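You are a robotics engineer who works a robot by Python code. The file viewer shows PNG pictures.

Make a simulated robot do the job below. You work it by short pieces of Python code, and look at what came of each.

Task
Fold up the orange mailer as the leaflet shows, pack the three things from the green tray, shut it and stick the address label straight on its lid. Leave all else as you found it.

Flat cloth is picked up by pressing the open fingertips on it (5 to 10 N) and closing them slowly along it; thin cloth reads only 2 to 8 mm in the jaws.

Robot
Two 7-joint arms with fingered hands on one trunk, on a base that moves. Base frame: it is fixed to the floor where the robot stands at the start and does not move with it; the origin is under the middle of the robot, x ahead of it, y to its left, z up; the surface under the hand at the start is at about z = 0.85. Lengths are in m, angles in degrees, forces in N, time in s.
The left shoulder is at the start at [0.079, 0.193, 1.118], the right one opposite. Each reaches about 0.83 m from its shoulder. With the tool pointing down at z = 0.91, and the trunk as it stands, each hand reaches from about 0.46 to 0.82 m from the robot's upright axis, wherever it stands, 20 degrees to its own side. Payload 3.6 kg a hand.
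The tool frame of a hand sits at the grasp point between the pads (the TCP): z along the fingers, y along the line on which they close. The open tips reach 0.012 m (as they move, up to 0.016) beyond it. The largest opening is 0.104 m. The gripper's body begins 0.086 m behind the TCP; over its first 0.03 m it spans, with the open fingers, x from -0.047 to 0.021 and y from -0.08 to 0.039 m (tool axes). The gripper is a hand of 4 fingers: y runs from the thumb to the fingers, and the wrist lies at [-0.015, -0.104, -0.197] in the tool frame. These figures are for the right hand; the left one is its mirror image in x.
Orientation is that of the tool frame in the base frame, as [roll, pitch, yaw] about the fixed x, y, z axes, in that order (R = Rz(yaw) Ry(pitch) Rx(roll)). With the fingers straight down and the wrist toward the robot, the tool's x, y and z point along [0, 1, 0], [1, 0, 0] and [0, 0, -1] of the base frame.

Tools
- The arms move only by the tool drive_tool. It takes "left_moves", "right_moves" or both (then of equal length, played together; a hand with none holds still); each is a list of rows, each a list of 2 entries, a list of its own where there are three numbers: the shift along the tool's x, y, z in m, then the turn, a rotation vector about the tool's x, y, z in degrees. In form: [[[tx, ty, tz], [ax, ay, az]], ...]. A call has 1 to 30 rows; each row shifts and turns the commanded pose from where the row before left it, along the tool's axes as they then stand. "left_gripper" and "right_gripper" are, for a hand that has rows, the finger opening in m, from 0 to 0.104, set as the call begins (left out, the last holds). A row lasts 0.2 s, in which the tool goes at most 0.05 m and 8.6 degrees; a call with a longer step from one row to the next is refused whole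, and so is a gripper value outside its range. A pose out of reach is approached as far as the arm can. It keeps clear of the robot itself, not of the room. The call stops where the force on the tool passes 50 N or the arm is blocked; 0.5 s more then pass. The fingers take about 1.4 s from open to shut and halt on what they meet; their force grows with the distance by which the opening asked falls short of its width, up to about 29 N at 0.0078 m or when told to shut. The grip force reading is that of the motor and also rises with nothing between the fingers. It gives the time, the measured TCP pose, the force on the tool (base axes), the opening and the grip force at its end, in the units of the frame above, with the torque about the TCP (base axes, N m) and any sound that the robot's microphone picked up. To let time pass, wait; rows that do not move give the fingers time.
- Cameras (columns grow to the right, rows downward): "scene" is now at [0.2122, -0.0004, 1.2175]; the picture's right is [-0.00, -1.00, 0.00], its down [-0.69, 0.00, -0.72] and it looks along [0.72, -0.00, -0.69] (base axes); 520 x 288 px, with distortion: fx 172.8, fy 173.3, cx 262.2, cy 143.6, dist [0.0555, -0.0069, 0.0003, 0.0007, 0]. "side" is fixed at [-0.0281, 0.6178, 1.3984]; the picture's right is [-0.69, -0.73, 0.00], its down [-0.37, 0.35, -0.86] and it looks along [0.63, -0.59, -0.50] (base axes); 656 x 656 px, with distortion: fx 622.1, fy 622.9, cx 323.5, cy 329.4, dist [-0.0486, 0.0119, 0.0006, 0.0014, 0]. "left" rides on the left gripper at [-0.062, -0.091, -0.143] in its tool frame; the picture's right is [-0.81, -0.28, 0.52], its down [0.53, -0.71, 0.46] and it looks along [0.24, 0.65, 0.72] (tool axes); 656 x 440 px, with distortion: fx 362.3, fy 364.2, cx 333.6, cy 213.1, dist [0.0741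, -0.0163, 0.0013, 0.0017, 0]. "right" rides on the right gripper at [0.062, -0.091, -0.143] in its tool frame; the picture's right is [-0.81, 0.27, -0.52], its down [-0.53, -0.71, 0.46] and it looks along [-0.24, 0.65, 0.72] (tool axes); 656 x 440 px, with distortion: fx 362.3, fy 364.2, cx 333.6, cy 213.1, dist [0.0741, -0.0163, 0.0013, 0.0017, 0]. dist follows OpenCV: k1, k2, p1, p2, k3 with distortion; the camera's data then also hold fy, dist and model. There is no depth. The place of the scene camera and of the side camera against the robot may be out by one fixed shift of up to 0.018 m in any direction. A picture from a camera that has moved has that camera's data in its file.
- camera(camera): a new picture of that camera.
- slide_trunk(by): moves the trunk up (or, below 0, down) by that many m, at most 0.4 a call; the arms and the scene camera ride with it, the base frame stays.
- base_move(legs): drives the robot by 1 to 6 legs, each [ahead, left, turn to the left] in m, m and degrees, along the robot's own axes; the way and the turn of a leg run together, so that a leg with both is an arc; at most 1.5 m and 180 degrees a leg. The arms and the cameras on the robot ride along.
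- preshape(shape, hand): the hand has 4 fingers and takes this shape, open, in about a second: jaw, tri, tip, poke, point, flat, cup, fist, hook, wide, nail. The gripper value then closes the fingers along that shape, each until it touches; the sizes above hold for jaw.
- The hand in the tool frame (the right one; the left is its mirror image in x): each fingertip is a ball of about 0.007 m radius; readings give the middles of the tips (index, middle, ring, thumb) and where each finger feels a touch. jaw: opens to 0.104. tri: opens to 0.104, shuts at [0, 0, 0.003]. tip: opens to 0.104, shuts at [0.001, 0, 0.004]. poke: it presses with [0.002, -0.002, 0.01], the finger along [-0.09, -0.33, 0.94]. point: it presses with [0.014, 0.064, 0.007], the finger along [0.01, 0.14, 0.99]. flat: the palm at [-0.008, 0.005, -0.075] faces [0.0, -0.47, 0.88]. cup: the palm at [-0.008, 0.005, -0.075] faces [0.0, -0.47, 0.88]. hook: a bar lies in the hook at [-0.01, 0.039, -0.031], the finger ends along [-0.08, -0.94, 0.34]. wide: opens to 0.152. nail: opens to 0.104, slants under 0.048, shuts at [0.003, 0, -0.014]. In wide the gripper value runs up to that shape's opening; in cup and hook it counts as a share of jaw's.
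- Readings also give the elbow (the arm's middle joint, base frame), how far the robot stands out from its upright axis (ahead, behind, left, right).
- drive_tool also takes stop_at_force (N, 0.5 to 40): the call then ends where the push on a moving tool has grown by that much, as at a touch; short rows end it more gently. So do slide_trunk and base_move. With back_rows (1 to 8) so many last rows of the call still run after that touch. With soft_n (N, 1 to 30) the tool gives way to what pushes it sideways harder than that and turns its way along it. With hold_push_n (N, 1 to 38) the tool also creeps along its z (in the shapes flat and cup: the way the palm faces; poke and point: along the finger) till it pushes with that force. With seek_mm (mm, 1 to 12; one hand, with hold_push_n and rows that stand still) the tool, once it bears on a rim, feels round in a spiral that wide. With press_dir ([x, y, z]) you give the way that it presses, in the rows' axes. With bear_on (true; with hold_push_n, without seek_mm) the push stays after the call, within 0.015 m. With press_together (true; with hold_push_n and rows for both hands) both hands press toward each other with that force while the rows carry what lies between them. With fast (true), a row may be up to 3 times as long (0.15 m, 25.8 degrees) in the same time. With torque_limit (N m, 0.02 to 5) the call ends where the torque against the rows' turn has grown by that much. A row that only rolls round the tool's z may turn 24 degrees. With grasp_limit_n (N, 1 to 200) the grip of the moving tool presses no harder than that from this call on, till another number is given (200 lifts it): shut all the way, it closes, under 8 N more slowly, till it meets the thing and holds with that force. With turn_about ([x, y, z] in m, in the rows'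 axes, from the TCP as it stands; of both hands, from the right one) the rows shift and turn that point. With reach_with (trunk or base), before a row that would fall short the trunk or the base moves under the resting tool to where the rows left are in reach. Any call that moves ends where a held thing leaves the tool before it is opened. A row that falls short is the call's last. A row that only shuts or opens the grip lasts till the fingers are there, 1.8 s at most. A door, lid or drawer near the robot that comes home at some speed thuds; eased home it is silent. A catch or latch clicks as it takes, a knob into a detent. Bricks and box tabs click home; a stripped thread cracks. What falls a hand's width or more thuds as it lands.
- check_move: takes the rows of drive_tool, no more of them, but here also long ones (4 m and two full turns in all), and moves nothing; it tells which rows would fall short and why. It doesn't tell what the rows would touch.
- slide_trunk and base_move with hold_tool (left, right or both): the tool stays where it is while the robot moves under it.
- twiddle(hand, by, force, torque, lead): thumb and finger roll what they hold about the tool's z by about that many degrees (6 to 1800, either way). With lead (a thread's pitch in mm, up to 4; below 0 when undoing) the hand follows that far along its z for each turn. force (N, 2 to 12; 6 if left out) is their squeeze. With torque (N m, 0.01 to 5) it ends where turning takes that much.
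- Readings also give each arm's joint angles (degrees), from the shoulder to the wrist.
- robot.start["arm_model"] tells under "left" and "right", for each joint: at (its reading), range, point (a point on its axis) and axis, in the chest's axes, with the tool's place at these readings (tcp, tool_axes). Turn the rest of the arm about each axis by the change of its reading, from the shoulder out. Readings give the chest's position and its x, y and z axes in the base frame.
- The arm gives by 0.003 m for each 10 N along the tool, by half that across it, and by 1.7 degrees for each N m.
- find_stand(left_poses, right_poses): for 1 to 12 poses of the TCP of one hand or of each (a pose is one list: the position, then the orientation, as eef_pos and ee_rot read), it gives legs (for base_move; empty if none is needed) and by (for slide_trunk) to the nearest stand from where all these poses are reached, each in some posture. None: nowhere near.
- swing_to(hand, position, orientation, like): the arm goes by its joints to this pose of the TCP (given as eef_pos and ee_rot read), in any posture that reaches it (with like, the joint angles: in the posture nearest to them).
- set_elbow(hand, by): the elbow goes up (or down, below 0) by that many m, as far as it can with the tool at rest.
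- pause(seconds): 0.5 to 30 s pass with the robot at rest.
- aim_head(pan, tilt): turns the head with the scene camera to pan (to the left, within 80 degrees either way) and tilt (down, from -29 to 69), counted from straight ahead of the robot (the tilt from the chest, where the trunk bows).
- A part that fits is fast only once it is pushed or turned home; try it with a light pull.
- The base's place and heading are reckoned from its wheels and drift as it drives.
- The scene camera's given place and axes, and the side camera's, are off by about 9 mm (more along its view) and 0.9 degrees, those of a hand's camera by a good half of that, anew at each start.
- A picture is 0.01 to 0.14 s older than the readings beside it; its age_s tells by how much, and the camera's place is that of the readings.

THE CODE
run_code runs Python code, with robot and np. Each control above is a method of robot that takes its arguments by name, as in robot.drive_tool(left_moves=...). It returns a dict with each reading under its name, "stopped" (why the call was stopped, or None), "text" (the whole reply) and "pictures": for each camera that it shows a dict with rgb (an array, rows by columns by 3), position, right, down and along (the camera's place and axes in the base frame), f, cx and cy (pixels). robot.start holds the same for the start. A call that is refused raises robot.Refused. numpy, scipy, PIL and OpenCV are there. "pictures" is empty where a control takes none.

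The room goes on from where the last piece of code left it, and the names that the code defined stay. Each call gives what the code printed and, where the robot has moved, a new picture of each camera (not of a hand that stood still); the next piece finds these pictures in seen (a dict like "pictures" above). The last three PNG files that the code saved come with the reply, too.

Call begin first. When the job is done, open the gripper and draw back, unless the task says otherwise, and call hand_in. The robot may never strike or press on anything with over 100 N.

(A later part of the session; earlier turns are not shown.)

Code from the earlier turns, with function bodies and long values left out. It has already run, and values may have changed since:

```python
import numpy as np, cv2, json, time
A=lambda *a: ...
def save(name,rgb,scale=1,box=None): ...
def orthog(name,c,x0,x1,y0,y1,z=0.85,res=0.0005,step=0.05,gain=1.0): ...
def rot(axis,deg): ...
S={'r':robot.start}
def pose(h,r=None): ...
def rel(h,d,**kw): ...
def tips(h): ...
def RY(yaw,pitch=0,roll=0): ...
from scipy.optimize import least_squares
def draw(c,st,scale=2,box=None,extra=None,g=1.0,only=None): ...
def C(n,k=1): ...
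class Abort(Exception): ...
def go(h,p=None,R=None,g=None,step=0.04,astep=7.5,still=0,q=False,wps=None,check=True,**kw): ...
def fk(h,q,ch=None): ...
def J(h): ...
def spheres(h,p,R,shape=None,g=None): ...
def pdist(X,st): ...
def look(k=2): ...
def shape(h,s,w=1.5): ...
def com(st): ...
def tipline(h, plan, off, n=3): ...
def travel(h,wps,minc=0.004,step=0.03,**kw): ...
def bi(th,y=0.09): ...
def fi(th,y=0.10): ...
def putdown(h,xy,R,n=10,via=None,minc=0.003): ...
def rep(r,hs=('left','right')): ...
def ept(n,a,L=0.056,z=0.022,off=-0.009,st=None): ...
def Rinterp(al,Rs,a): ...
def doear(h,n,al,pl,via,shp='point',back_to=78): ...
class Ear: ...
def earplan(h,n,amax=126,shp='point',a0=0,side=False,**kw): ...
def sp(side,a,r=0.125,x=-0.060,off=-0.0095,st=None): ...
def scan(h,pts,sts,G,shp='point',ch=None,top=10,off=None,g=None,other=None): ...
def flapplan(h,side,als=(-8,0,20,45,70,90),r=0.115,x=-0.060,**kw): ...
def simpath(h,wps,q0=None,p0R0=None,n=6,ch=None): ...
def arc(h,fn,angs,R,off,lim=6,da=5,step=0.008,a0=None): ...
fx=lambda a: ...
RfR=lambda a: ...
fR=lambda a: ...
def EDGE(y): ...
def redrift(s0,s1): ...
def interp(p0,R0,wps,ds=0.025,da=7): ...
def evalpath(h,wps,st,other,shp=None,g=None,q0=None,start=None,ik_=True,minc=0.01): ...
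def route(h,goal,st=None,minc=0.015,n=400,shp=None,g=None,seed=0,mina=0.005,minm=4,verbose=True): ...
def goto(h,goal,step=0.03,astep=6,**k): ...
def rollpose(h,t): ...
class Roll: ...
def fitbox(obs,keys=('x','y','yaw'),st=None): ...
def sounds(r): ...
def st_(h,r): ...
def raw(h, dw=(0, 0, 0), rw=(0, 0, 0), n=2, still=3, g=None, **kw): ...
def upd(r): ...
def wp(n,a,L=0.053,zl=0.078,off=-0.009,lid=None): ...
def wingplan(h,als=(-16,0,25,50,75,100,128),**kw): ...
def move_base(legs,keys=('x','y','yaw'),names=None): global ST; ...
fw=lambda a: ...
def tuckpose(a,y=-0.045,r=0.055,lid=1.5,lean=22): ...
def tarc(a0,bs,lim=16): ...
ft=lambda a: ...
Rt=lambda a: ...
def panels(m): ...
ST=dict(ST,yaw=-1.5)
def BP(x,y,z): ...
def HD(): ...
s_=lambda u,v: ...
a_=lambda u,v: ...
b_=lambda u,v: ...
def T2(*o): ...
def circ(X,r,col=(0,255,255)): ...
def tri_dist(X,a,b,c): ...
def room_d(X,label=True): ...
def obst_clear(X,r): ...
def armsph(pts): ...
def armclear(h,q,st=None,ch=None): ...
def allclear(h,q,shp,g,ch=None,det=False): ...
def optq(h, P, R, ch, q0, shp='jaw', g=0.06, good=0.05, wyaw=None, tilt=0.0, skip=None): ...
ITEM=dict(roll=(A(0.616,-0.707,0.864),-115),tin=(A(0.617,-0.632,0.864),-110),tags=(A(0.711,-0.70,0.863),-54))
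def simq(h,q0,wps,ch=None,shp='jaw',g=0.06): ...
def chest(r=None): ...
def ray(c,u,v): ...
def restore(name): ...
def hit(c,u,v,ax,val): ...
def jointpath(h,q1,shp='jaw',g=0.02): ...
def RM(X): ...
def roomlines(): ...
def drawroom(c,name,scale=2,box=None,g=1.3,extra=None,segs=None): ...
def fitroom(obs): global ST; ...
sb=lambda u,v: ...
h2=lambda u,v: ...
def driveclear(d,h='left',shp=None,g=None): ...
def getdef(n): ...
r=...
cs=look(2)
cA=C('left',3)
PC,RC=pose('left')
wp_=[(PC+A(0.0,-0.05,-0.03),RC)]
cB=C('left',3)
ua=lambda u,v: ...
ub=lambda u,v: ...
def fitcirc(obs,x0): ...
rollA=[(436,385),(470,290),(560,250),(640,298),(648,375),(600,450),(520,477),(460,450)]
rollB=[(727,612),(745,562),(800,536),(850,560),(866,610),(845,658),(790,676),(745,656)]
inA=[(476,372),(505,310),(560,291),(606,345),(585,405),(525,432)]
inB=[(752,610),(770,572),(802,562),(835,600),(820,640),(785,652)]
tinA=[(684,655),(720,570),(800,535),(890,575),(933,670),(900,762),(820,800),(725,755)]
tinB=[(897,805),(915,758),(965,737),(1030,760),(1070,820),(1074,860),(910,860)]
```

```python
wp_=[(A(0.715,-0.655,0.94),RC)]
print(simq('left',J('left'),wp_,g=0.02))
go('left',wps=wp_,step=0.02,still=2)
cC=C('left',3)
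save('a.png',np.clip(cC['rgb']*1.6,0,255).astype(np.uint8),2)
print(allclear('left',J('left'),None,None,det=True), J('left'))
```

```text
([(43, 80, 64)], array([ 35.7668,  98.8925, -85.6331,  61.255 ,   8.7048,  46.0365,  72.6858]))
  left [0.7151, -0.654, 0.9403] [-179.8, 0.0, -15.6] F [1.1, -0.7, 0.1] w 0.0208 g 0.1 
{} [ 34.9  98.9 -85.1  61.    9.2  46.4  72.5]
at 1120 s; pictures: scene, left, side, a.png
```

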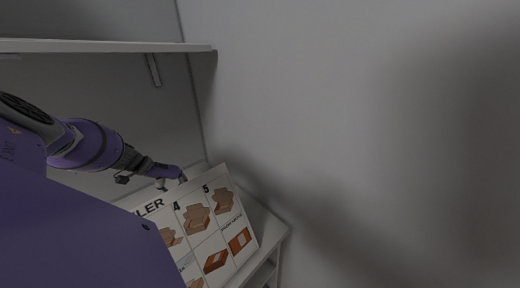

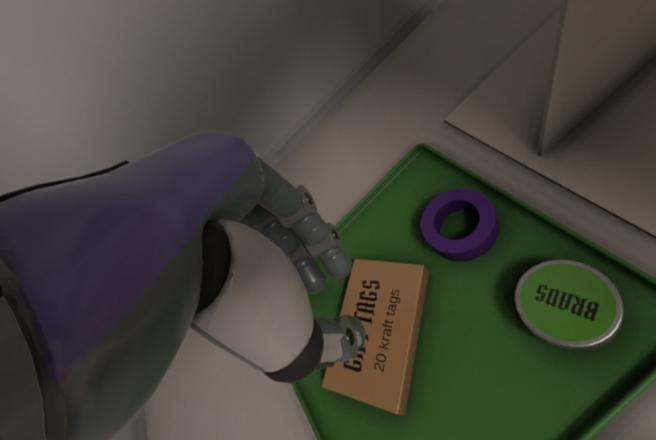

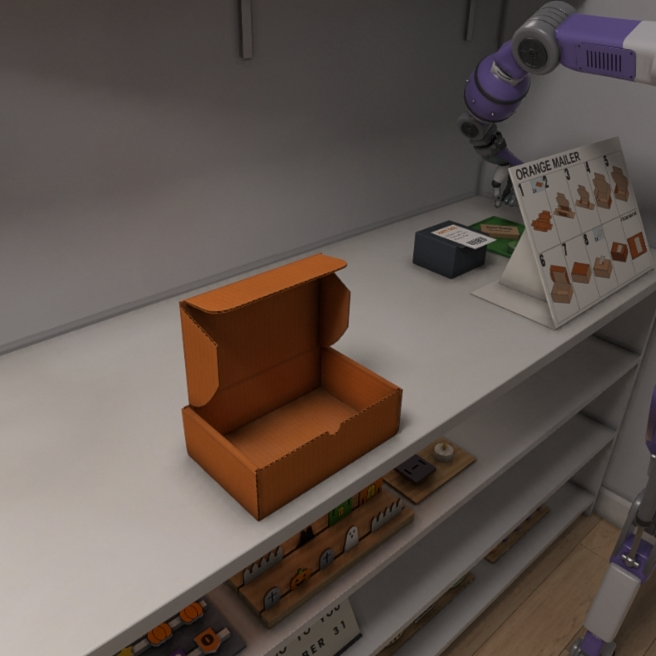

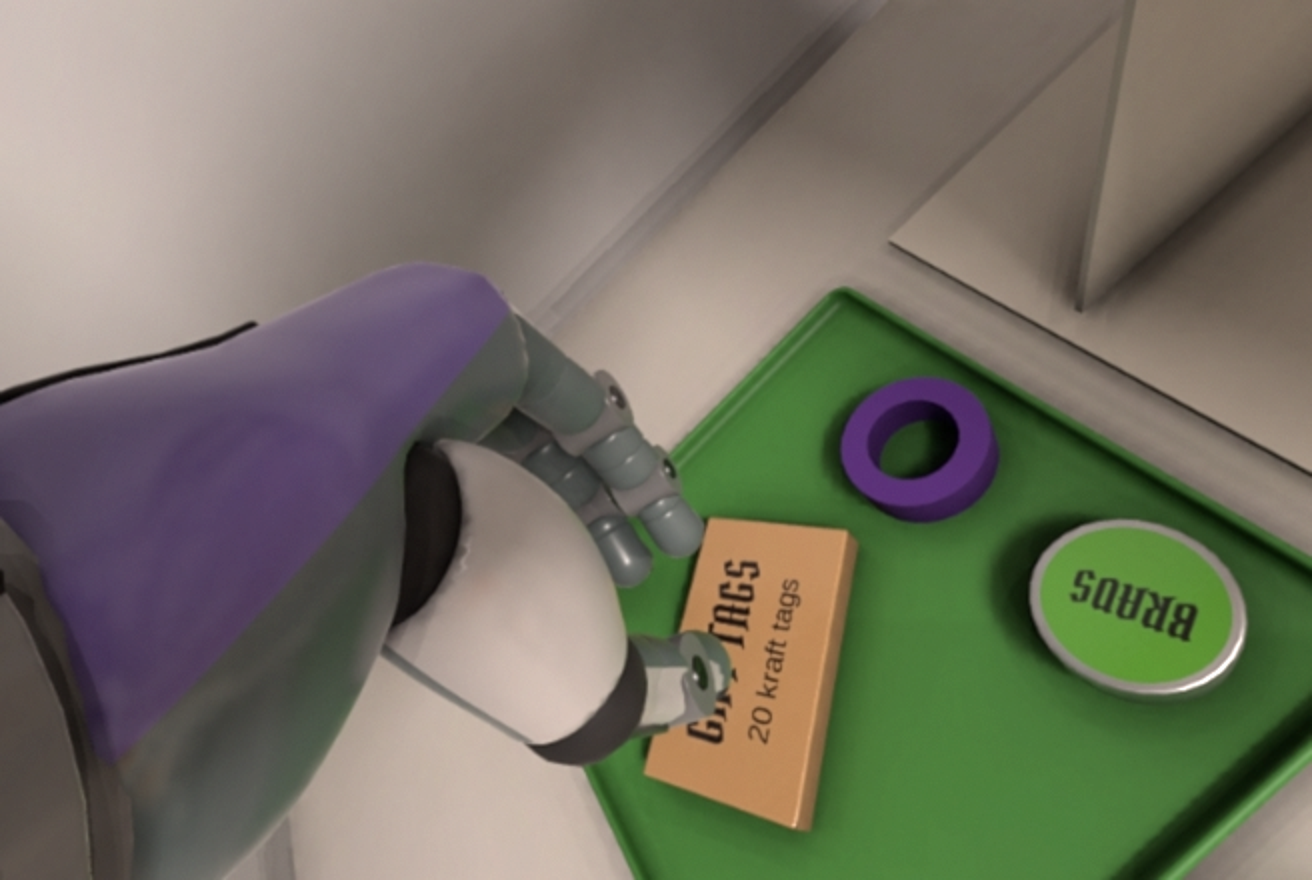

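```python
rollC=[(840,452),(865,400),(928,377),(975,398),(988,438),(965,485),(905,507),(857,490)]
tinC=[(1040,595),(1065,548),(1125,528),(1200,555),(1232,615),(1210,662),(1150,682),(1075,655)]
print('roll',fitcirc([(cA,ua(*p)) for p in rollA]+[(cB,ub(*p)) for p in rollB]+[(cC,ub(*p)) for p in rollC],[0.64,-0.68,0.87,0.025]))
print('tin label',fitcirc([(cA,ua(*p)) for p in tinA]+[(cB,ub(*p)) for p in tinB]+[(cC,ub(*p)) for p in tinC],[0.63,-0.6,0.87,0.022]))
print('pack corner top',T2((cA,ua(433,511)),(cB,ub(724,698)),(cC,ub(847,530))), 'bottom',T2((cA,ua(457,527)),(cB,ub(742,708)),(cC,ub(858,545))))
print('pack c2',T2((cA,ua(92,923)),(cC,ub(644,774))),'c3',T2((cA,ua(305,1022)),(cC,ub(794,827))))
print('tray corner',T2((cA,ua(474,64)),(cB,ub(746,419)),(cC,ub(843,287))),'plate',T2((cA,(379.5,175.5)),(cB,ub(795,371)),(cC,ub(889,241))))
for z in (0.865,0.868,0.871):
    P_=np.array([hit(cC,*ub(*p),2,z) for p in [(708,518),(847,530),(794,827),(644,774)]]); print(z,P_.mean(0).round(4),[round(float(np.linalg.norm(P_[i]-P_[i-1])),4) for i in range(4)], np.degrees(np.arctan2(*(P_[0]+P_[3]-P_[1]-P_[2])[1::-1])))
```

```text
roll (array([ 0.637 , -0.682 ,  0.8666,  0.0241]), array([ 0.2,  1.4,  0.9,  0.2, -0.6, -1.2, -1. , -0.2, -0.1, -0.8, -1.3, -0.3,  1. ,  1.3, -0.6, -0.4,  0.3, -0.4, -0.1, -0.1, -0.2,  0.6,  0.6,  0.7]))
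tin label (array([ 0.6355, -0.6043,  0.8707,  0.0198]), array([ 0.6,  1. ,  1.4,  0.7, -0. , -0.8, -0.7, -0.6, -0.1, -0.7, -1.1, -0.1,  0.6,  0.8,  0.4,  0.3, -0.8, -0.8, -0.6, -0.2,  0.1,  0.4,  0.2]))
pack corner top (array([ 0.6735, -0.674 ,  0.8669]), [0.0011, 0.0007, 0.0006]) bottom (array([ 0.674 , -0.6736,  0.8552]), [0.0017, 0.0008, 0.0009])
pack c2 (array([ 0.7801, -0.6655,  0.8602]), [0.0009, 0.0009]) c3 (array([ 0.7447, -0.6208,  0.8643]), [0.0007, 0.0007])
tray corner (array([ 0.6036, -0.7587,  0.8592]), [0.0013, 0.001, 0.0004]) plate (array([ 0.5746, -0.7652,  0.8515]), [0.0011, 0.0011, 0.0003])
0.865 [ 0.7261 -0.6686  0.865 ] [0.0895, 0.0551, 0.0895, 0.054] -51.75804715165838
0.868 [ 0.7255 -0.667   0.868 ] [0.0883, 0.0543, 0.0883, 0.0533] -51.758047151658296
0.871 [ 0.7248 -0.6655  0.871 ] [0.0872, 0.0536, 0.0871, 0.0525] -51.75804715165836
at 1120 s; pictures: none, as the robot has not moved
```

```python
IT={'roll':A(0.637,-0.682,0.866),'tin':A(0.6355,-0.604,0.867),'tags':A(0.726,-0.6685,0.8655)}
for nm_,yaws in (('roll',(-105,-110,-115)),('tin',(-105,-112,-120)),('tags',(-52,))):
    for yw in yaws:
        R_=RY(yw); p_=IT[nm_]-R_@A(0.0025,0,0)
        print(nm_,yw,simq('left',J('left'),[(p_+A(0.01,0,0.05),R_),(p_,R_),(p_+A(0.005,0,0.04),R_),(PC,RC)],shp='tri',g=0.064)[0])
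shape('left','tri',0.5)
R_=RY(-108); p_=IT['roll']-R_@A(0.0025,0,0)
go('left',p_+A(0,0,0.035),R_,g=0.066,step=0.02,still=3)
print(S['r']['left_fingertips'], tips('left').round(4))
c=C('left',3)
th=np.radians(np.arange(0,360,20)); circ=lambda p,r,z:np.c_[p[0]+r*np.cos(th),p[1]+r*np.sin(th),0*th+z]
tp=tips('left').copy(); tp[:,2]=0.854
draw(c,None,3,(200,100,620,440),extra=np.vstack([circ(IT['roll'],0.024,0.868),tp]),g=1.6).save('a.png')
```

```text
roll -105 [(46, 72, 45), (48, 48, 50), (47, 57, 46), (33, 65, 37)]
roll -110 [(47, 77, 54), (49, 52, 52), (48, 61, 55), (33, 65, 41)]
roll -115 [(48, 82, 64), (50, 56, 49), (49, 64, 55), (33, 65, 43)]
tin -105 [(39, 73, 43), (38, 50, 48), (40, 57, 43), (33, 64, 37)]
tin -112 [(41, 80, 56), (42, 56, 54), (42, 65, 56), (33, 64, 42)]
tin -120 [(42, 81, 71), (45, 62, 53), (44, 72, 59), (33, 64, 43)]
tags -52 [(44, 69, 54), (24, 44, 59), (41, 53, 54), (33, 66, 33)]
  left [0.6346, -0.6839, 0.9014] [-179.9, 0.1, -18.1] F [0.2, -0.4, -0.3] w 0.0649 g 0.0 
[[-0.008, 0.0401, 0.0043], [0.0087, 0.0413, 0.0044], [0.0242, -0.0066, -0.0548], [0.0002, -0.0395, 0.0031]] [[ 0.6145 -0.7195  0.897 ]
 [ 0.63   -0.7258  0.8969]
 [ 0.6597 -0.6853  0.9562]
 [ 0.6471 -0.6464  0.8984]]
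at 1124 s; pictures: scene, left, side, a.png
```

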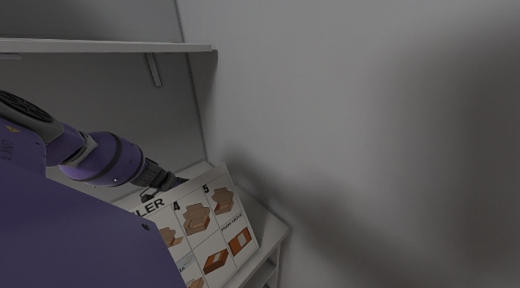

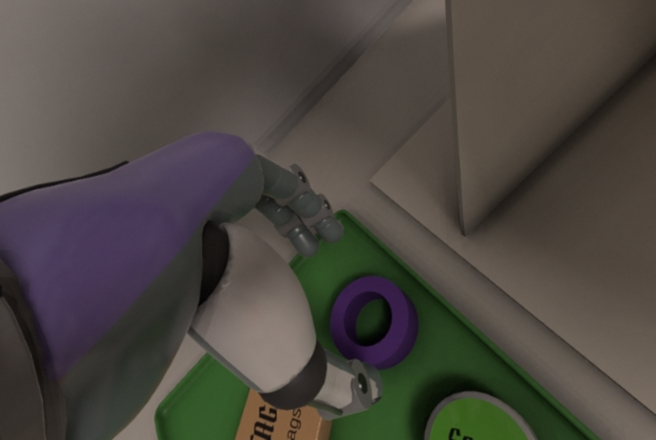

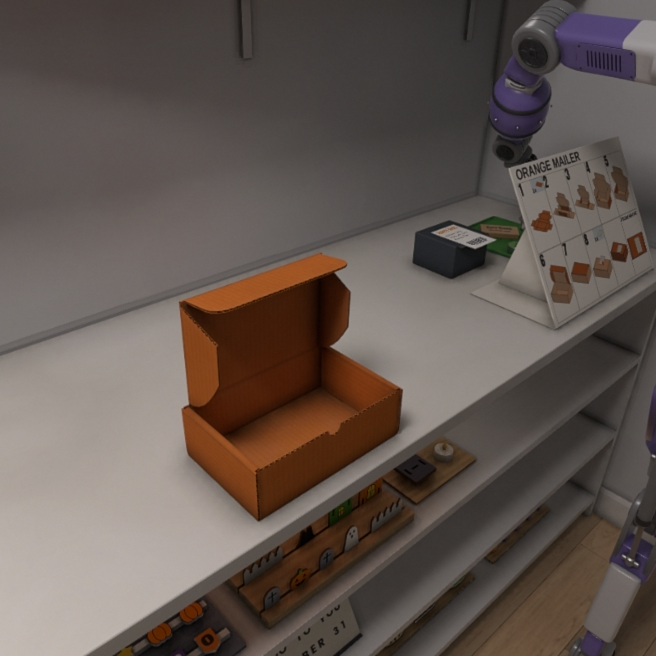

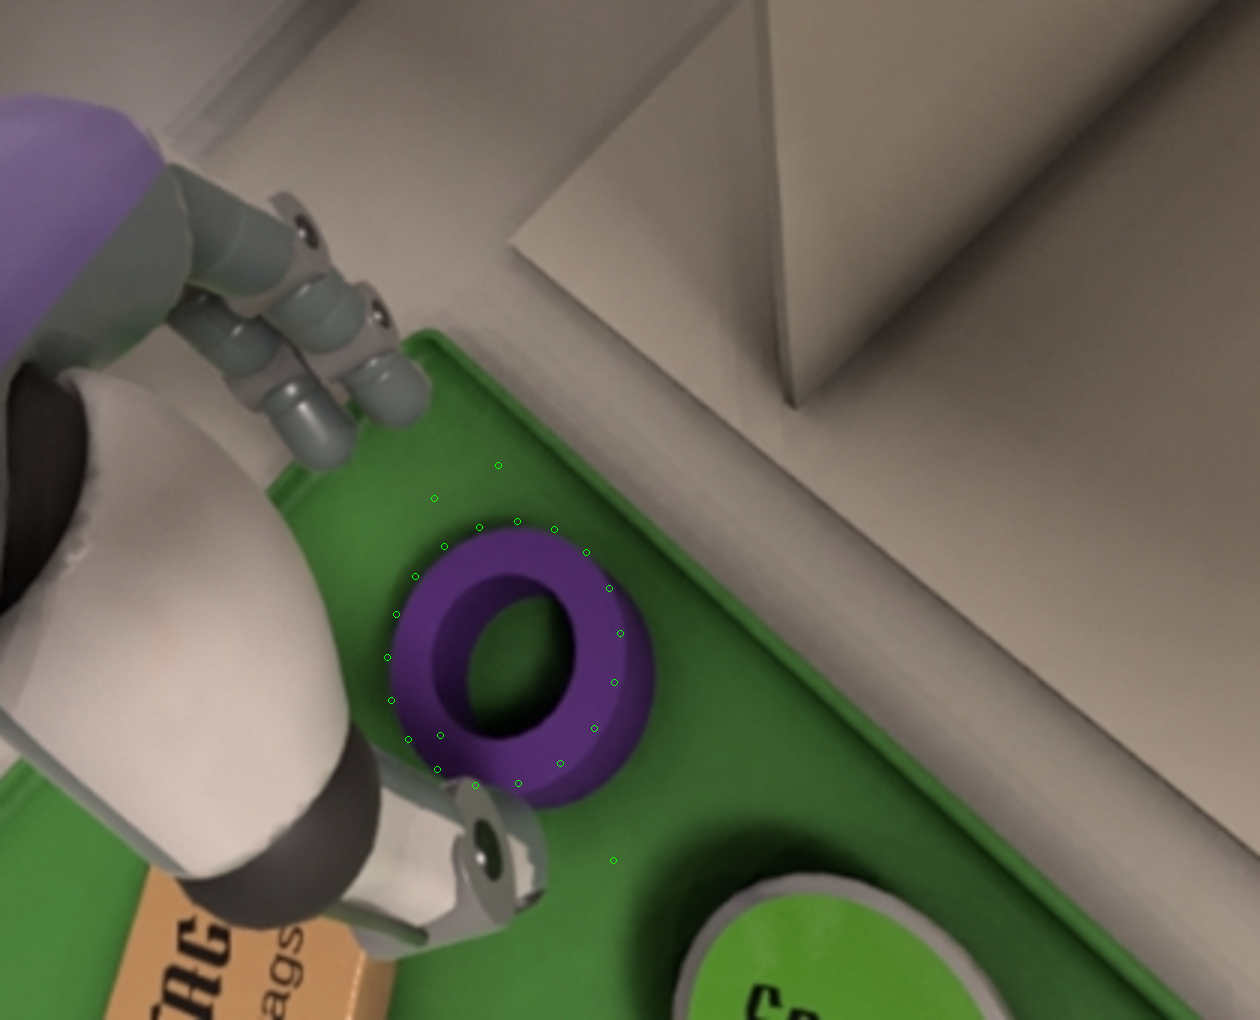

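```python
R_=RY(-108)
go('left',A(0.637,-0.681,0.885),R_,step=0.01,q=True)
r=go('left',A(0.637,-0.681,0.862),R_,step=0.002,stop_at_force=2)
print(tips('left').round(4), {k:v for k,v in r.items() if 'touch' in k})
c=C('left',2); save('a.png',np.clip(c['rgb']*1.6,0,255).astype(np.uint8),3,(200,100,620,440))
```

```text
t 1127.4 STOP: stopped in row 12 (left hand): the force on the tool changed by as much as was asked; the commanded 
  left [0.6367, -0.681, 0.8655] [-180.0, 0.1, -18.1] F [0.9, 0.7, 0.8] w 0.0652 g 0.0 [None, [0.0124, 0.0403, 0.0119], None, None]
[[ 0.6166 -0.7166  0.8612]
 [ 0.6328 -0.722   0.8617]
 [ 0.6618 -0.6823  0.9203]
 [ 0.6492 -0.6435  0.8624]] {'left_touch': [None, [0.0124, 0.0403, 0.0119], None, None]}
at 1127 s; pictures: scene, left, side, a.png
```

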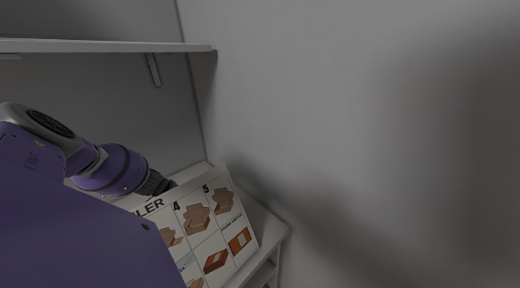

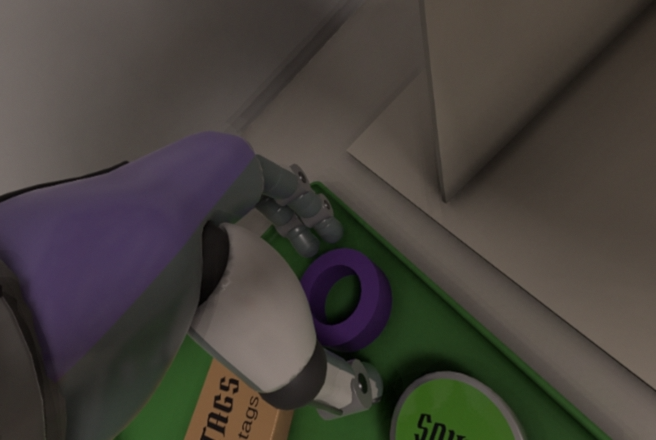

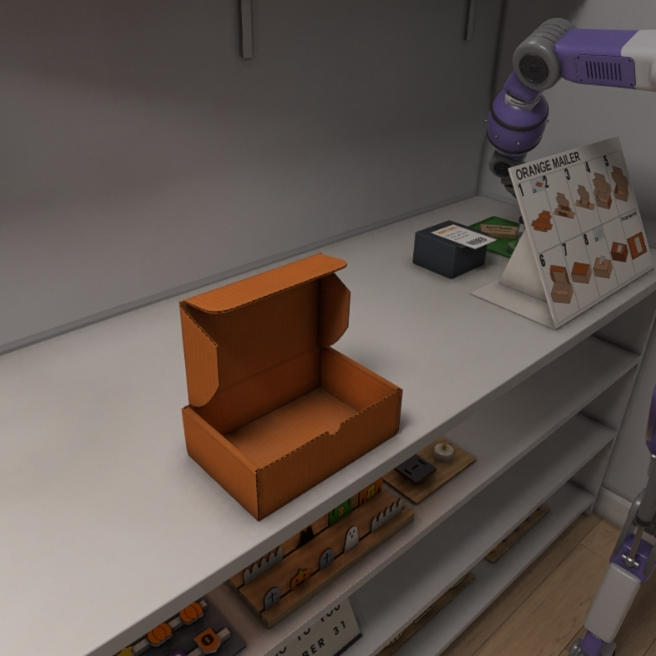

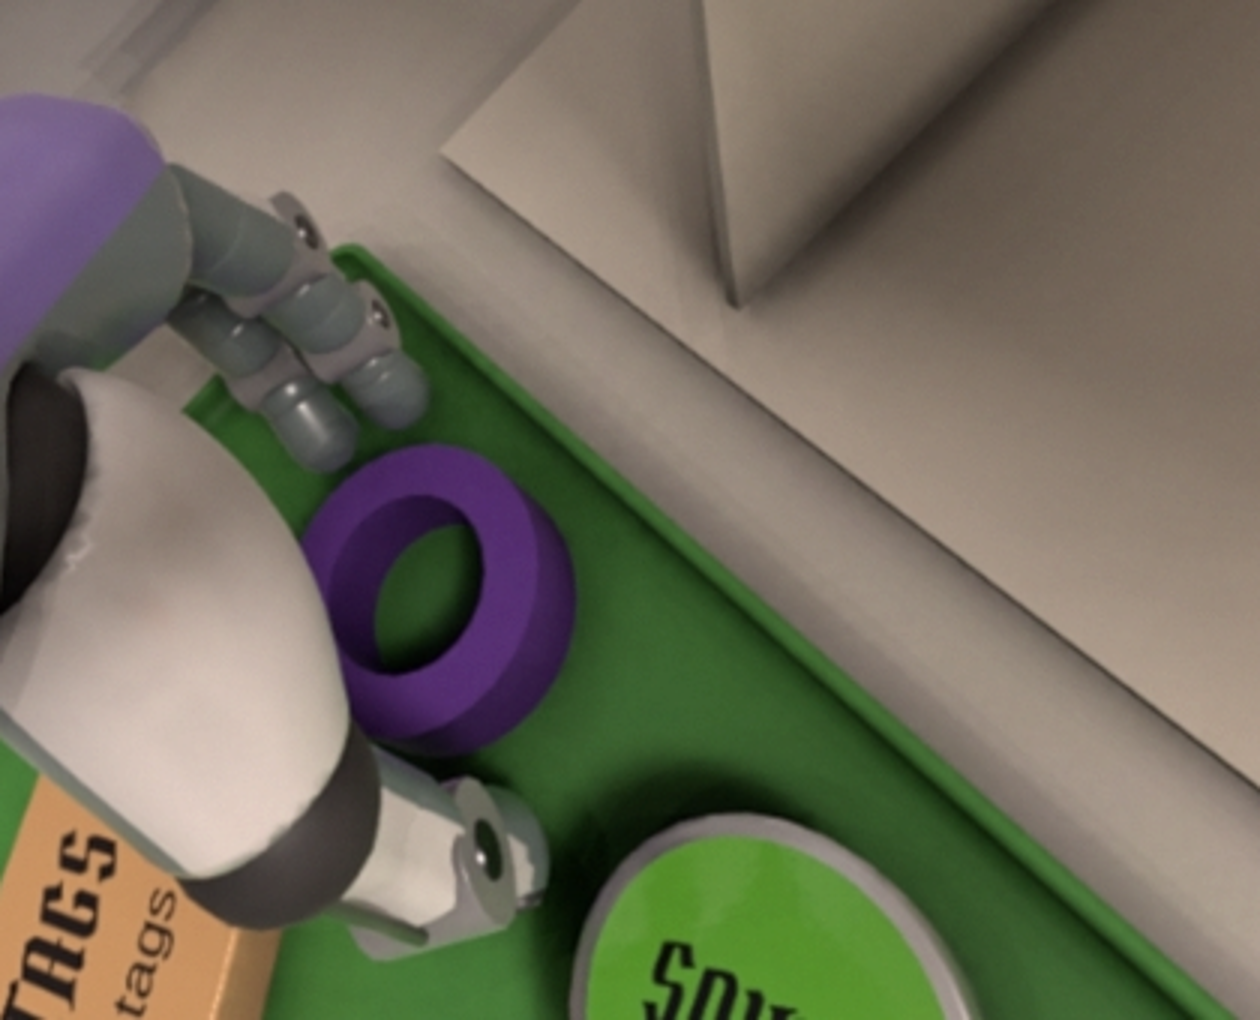

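```python
def touch(h): return S['r'][h+'_touch']
rel('left',(0,0,0.001),q=True)
r=go('left',g=0.0,still=6,grasp_limit_n=10); print(tips('left').round(4))
r=rel('left',(0.003,0,0.03),step=0.008,still=2); print(touch('left'))
c=C('left',2); save('a.png',np.clip(c['rgb']*1.6,0,255).astype(np.uint8),3,(200,100,620,440))
```

```text
left [0.6354, -0.681, 0.8671] [-180.0, 0.1, -17.6] F [-0.8, 0.0, -0.8] w 0.0392 g 10.0 [[-0.008, 0.0209, 0.0038], [0.0077, 0.021, 0.0044], None, [-0.0001, -0.0235, 0.0041]]
[[ 0.619  -0.703   0.8634]
 [ 0.6361 -0.7084  0.863 ]
 [ 0.6618 -0.6831  0.9314]
 [ 0.6443 -0.6537  0.8639]]
  left [0.6398, -0.6821, 0.8967] [-180.0, 0.1, -17.6] F [0.4, 0.7, 0.8] w 0.0384 g 10.0 [[-0.0085, 0.0209, 0.0044], [0.0071, 0.0217, 0.0043], None, [0.0007, -0.0231, 0.0031]]
[[-0.0085, 0.0209, 0.0044], [0.0071, 0.0217, 0.0043], None, [0.0007, -0.0231, 0.0031]]
at 1132 s; pictures: scene, left, side, a.png
```

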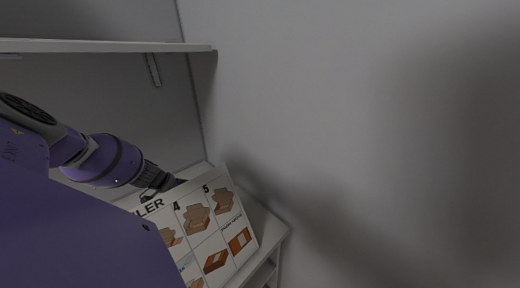

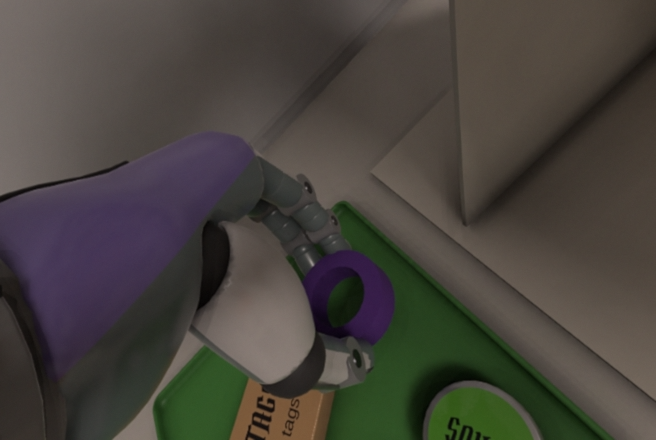

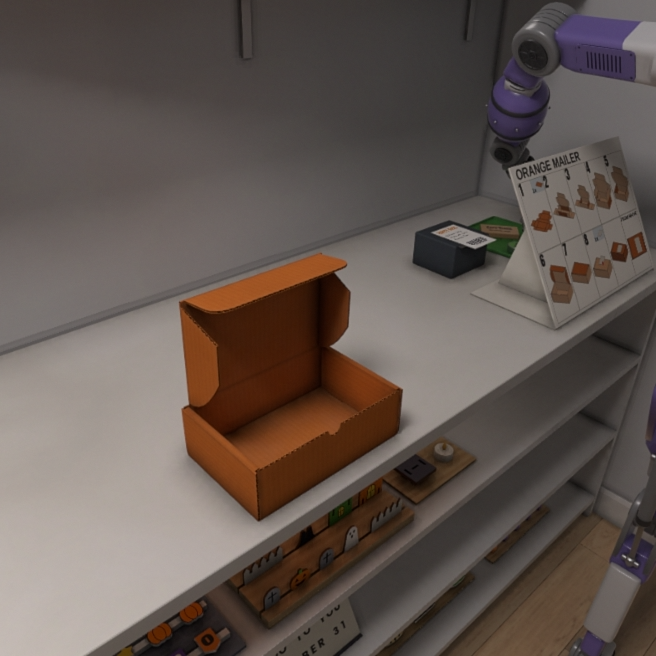

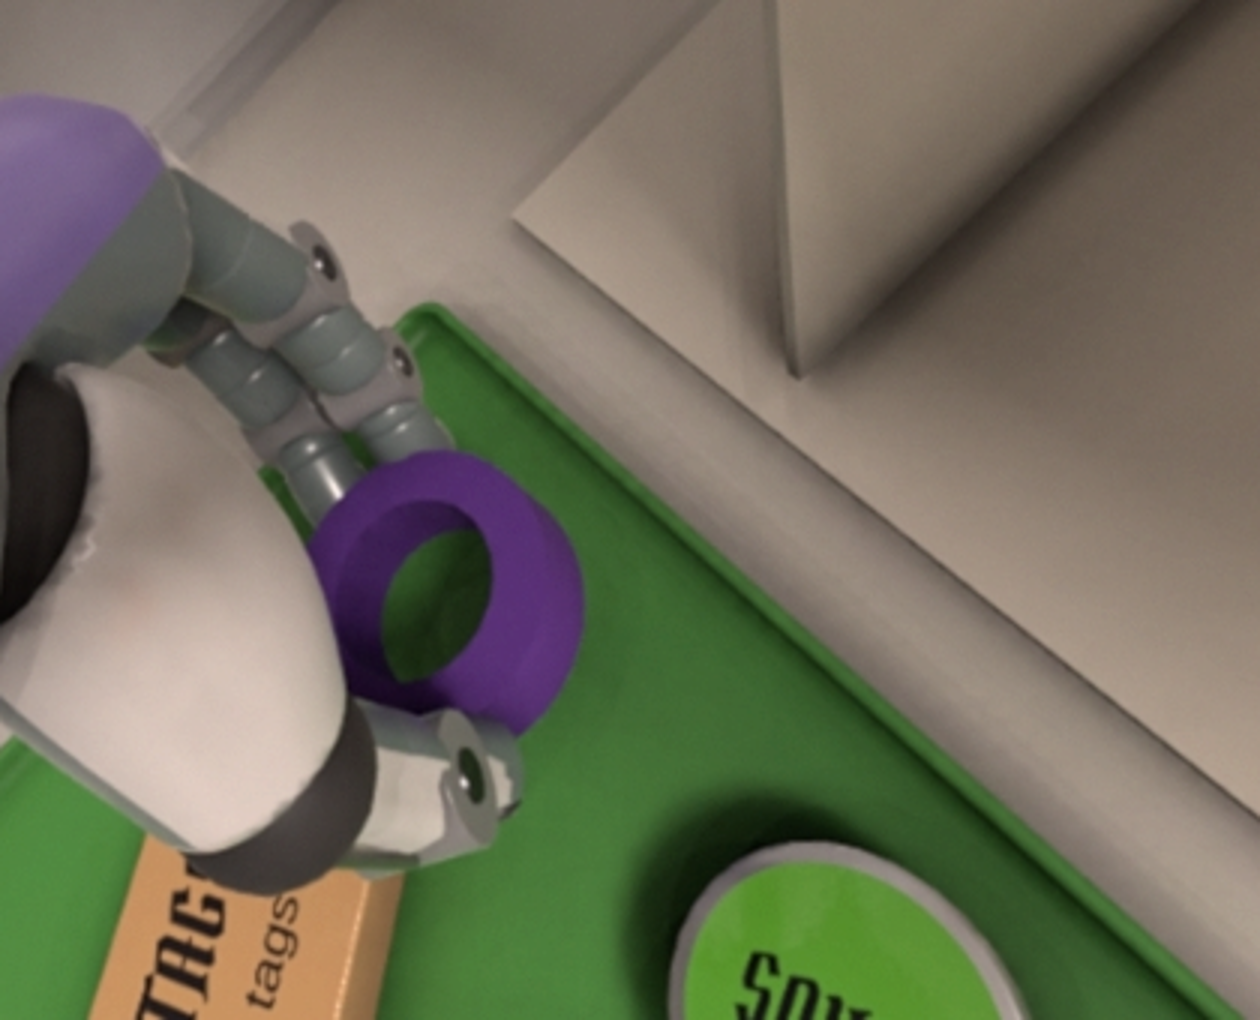

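```python
def bodyrel():
    b=S['r']['robot x, y, heading']; return A(b[0],b[1],0),rot([0,0,1],b[2])
def carry(dx=0.6,fw=0.205,z=0.975):
    b,Rb=bodyrel(); return b+Rb@A(fw,dx,0)+A(0,0,z), RY(S['r']['robot x, y, heading'][2]-15)
print(simq('left',J('left'),[carry()],shp='tri',g=0.04))
go('left',wps=[carry()],step=0.02,still=1)
print(driveclear(-0.45),allclear('left',J('left'),None,None,det=True),J('left'))
def boxclear(h,q,shp,g,ch=None):
    p,R,pts=fk(h,q,ch)[:3]; Xa,ra=armsph(pts); Xh,rh,nm=spheres(h,p,R,shp,g); X=np.vstack([Xa,Xh]); r=np.r_[ra,rh]
    return round(1000*(np.min(list(pdist(X,ST).values()),0)-r).min())
pc,Rc=chest()
for by in (0.0,0.05):
  ch=(pc+A(0.005,by+0.419,0),Rc); q0=J('left'); pp,RR=fk('left',q0,ch)[:2]; print('base',by,pp.round(3),boxclear('left',q0,'tri',0.04,ch))
  for tx,ty,yw in ((0.60,-0.16,-100),(0.60,-0.24,-100),(0.52,-0.2,-100),(0.52,-0.2,-80),(0.68,-0.2,-90)):
    o,q=simq('left',q0,[(A(tx,ty,0.90),RY(yw)),(A(tx,ty,0.863),RY(yw))],ch=ch,shp='tri',g=0.07); print('  ',tx,ty,yw,o,q.round(),boxclear('left',q,'tri',0.07,ch))
```

```text
([(35, 63, 41)], array([ 34.5138, 112.4242, -83.9313,  87.707 ,  11.7853,  34.081 ,  69.1898]))
  left [0.6444, -0.6456, 0.9748] [-180.0, 0.1, -17.6] F [0.2, -0.9, -0.3] w 0.0383 g 10.2 [[-0.0082, 0.0213, 0.0033], [0.0068, 0.0209, 0.0038], None, [-0.0003, -0.0231, 0.0027]]
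[46, 48, 50, 52, 51, 50, 47, 44, 41] {'leaf': (46, 'cam'), 'shelf': (63, 'arm7')} [ 33.9 112.5 -83.7  87.6  12.4  34.5  68.5]
base 0.0 [ 0.651 -0.227  0.976] 208
   0.6 -0.16 -100 [(31, 59, 109), (20, 86, 155)] [  69.  108. -127.   95.   38.   21.   36.] 110
   0.6 -0.24 -100 [(36, 61, 76), (39, 83, 76)] [  56.   99. -108.   91.   34.   16.   47.] 165
   0.52 -0.2 -100 [(26, 59, 102), (10, 96, 114)] [  90.  112. -137.  110.   25.    0.   42.] 99
   0.52 -0.2 -80 [(13, 61, 103), (2, 131, 115)] [ 107.  122. -145.  117.   15.  -19.   58.] 64
   0.68 -0.2 -90 [(36, 58, 101), (34, 85, 112)] [  52.   98. -113.   77.   42.   27.   50.] 161
base 0.05 [ 0.651 -0.177  0.976] 164
   0.6 -0.16 -100 [(35, 60, 146), (30, 82, 155)] [  62.  102. -117.   93.   37.   18.   42.] 105
   0.6 -0.24 -100 [(37, 59, 76), (50, 86, 76)] [ 37.  95. -85.  86.  20.  14.  64.] 154
   0.52 -0.2 -100 [(32, 58, 110), (14, 89, 114)] [  89.  104. -133.  107.   19.   -2.   55.] 97
   0.52 -0.2 -80 [(18, 59, 112), (3, 107, 115)] [ 104.  109. -144.  114.    6.  -21.   78.] 76
   0.68 -0.2 -90 [(37, 58, 113), (50, 87, 112)] [ 41.  94. -96.  73.  32.  23.  61.] 148
at 1133 s; pictures: scene, left, side
```

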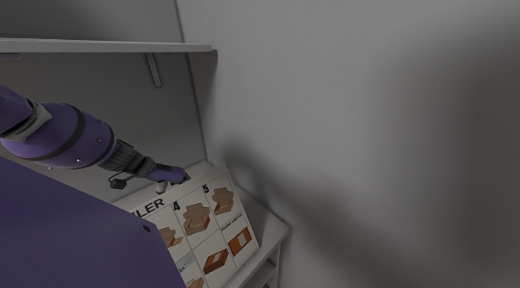

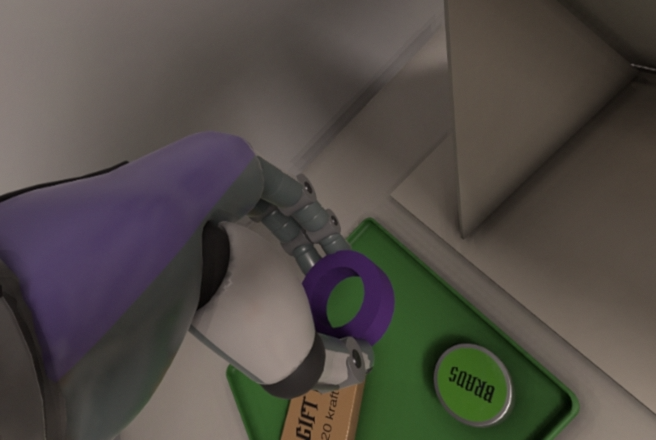

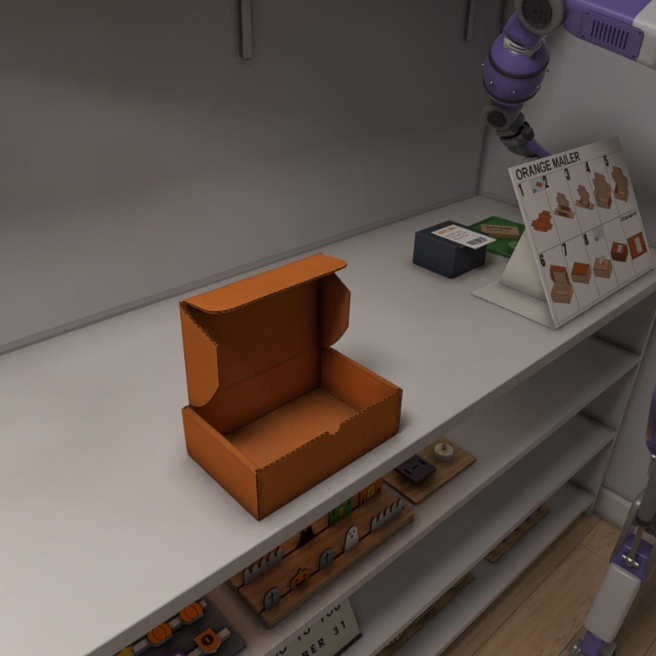

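```python
def driveto(x,y,hd,sf=8):
    b,Rb=bodyrel(); d=Rb.T@(A(x,y,0)-b); t=hd-S['r']['robot x, y, heading'][2]
    r=upd(robot.base_move(legs=[[float(d[0]),float(d[1]),float(t) if abs(t)>0.8 else 0.0]],stop_at_force=sf)); print('base',r['robot x, y, heading'],r['stopped'],touch('left'),allclear('left',J('left'),None,None,det=True))
    if r['stopped']: raise Abort('drive stopped')
LV=[]
driveto(0.058,-0.26,-92); LV.append(C('left',2))
driveto(0.058,-0.12,-92); LV.append(C('left',2))
drawroom(LV[0],'a.png',scale=2); drawroom(LV[1],'b.png',scale=2)
```

```text
base [0.0602, -0.2639, -92.0] None [[-0.0084, 0.0207, 0.0039], [0.0071, 0.0206, 0.0039], None, [-0.0003, -0.0231, 0.0032]] {'leaf': (48, 'cam'), 'disp': (52, 'thtip'), 'shelf': (59, 'arm7'), 'label': (52, 'thtip')}
base [0.0626, -0.1181, -92.2] None [[-0.0076, 0.0209, 0.0039], [0.0069, 0.0211, 0.0036], None, [0.0, -0.0226, 0.0024]] {'disp': (52, 'mid'), 'shelf': (56, 'arm7'), 'label': (55, 'mid')}
at 1140 s; pictures: scene, right, left, side, a.png, b.png
```

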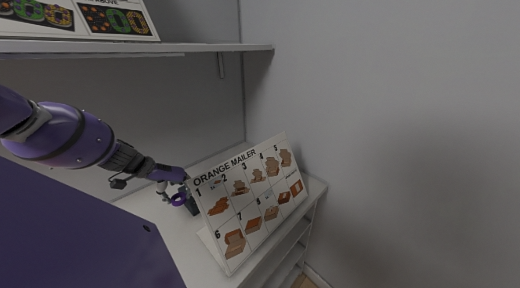

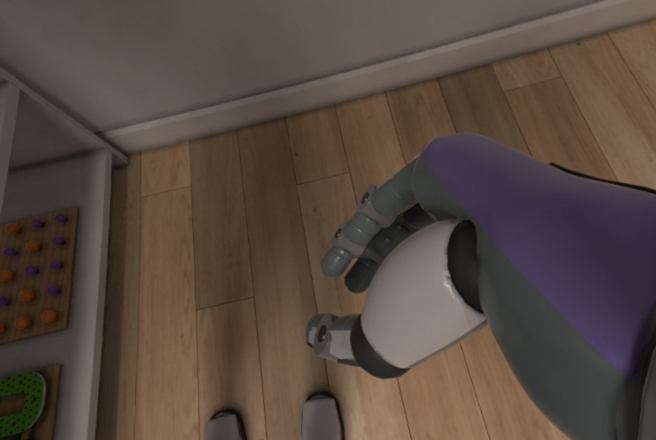

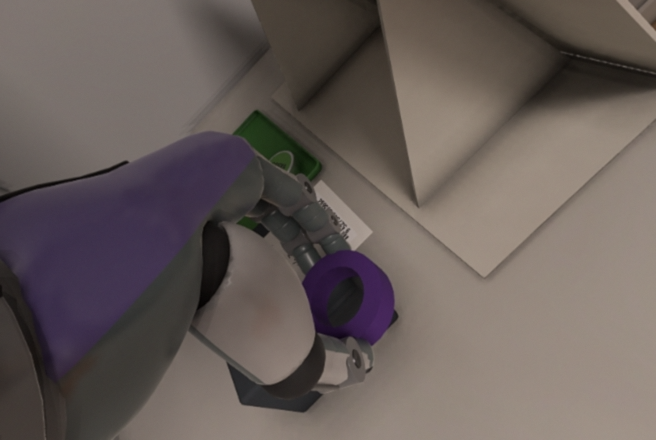

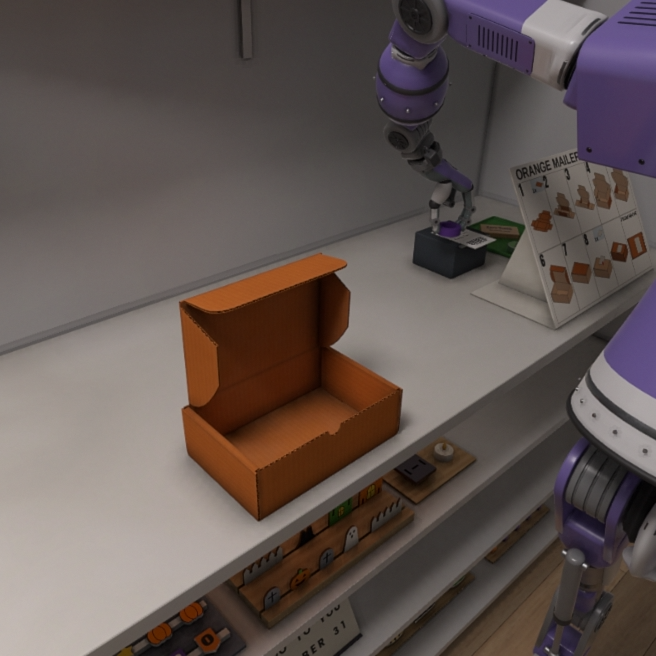

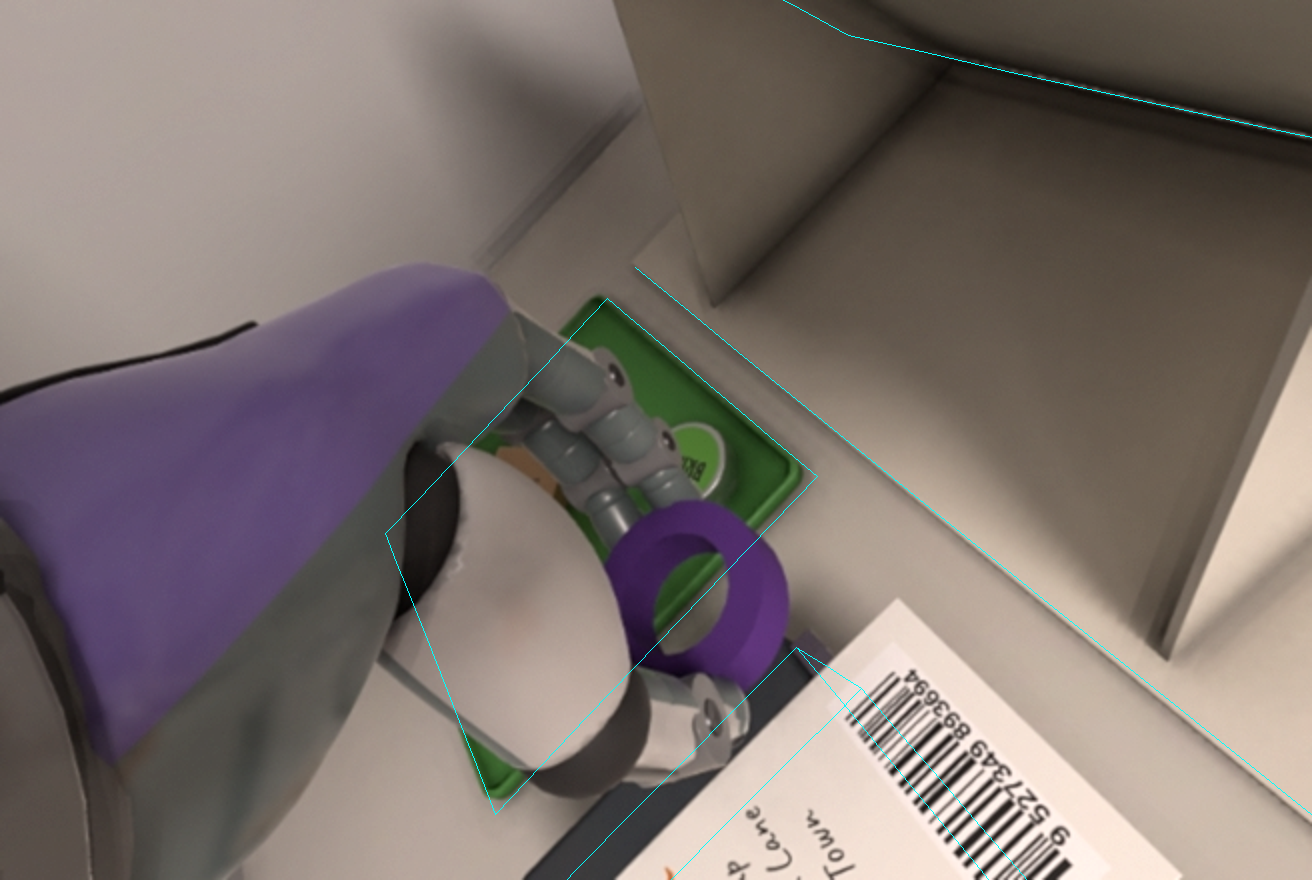

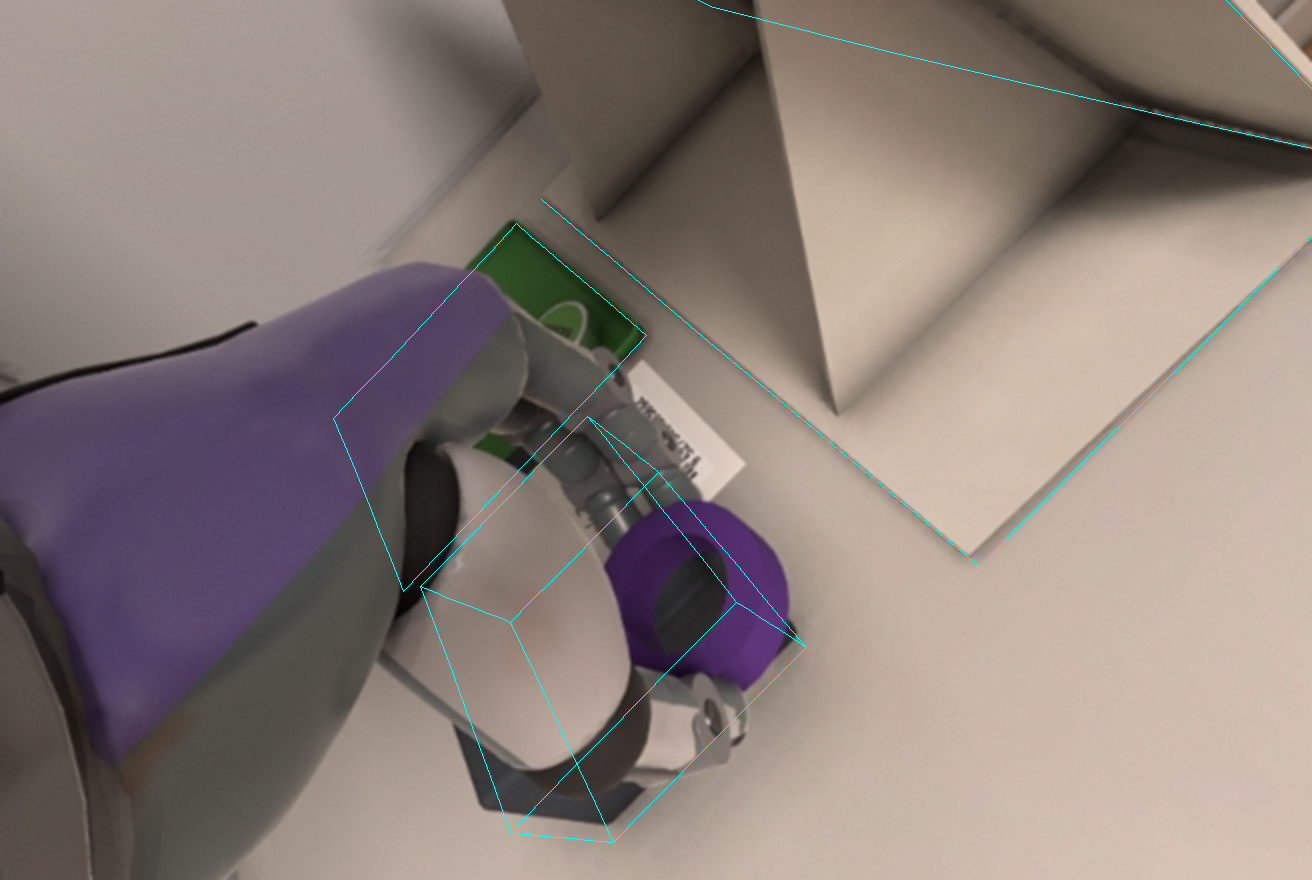

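```python
driveto(0.055,0.07,-92)
def setdown(h,x,y,R,zc,g,up=0.04):
    w=[(A(x,y,zc+0.03),R),(A(x,y,zc),R)]; o,q=simq(h,J(h),w,shp=S['r'][h+'_shape'],g=g); print(o,boxclear(h,q,S['r'][h+'_shape'],g))
    go(h,wps=[w[0]],step=0.025,q=True); go(h,A(x,y,zc+0.006),R,step=0.008,q=True)
    go(h,A(x,y,zc-0.005),R,step=0.0015,stop_at_force=1.5)
    go(h,g=g,still=4,q=True); rel(h,(0,0,up),step=0.01)
setdown('left',0.60,-0.12,RY(-100),0.8635,0.064)
c=C('left',2); drawroom(c,'a.png',scale=2)
```

```text
base [0.0525, 0.0696, -92.2] None [[-0.0088, 0.0204, 0.0033], [0.0077, 0.02, 0.0039], None, [0.0004, -0.0232, 0.0029]] {'shelf': (58, 'arm7')}
[(35, 68, 170), (28, 91, 197)] 78
t 1148.4 STOP: stopped in row 7 (left hand): the force on the tool changed by as much as was asked; the commanded p
  left [0.5984, -0.1193, 0.8631] [-179.8, 0.0, -9.9] F [0.2, -0.1, 0.0] w 0.0386 g 9.8 [[-0.0086, 0.0217, 0.0046], [0.0058, 0.0204, 0.0044], None, [-0.0004, -0.0232, 0.0026]]
  left [0.6, -0.1211, 0.9026] [-179.7, 0.0, -9.9] F [-0.7, 1.1, -0.4] w 0.0637 g 0.0
at 1152 s; pictures: scene, right, left, side, a.png
```

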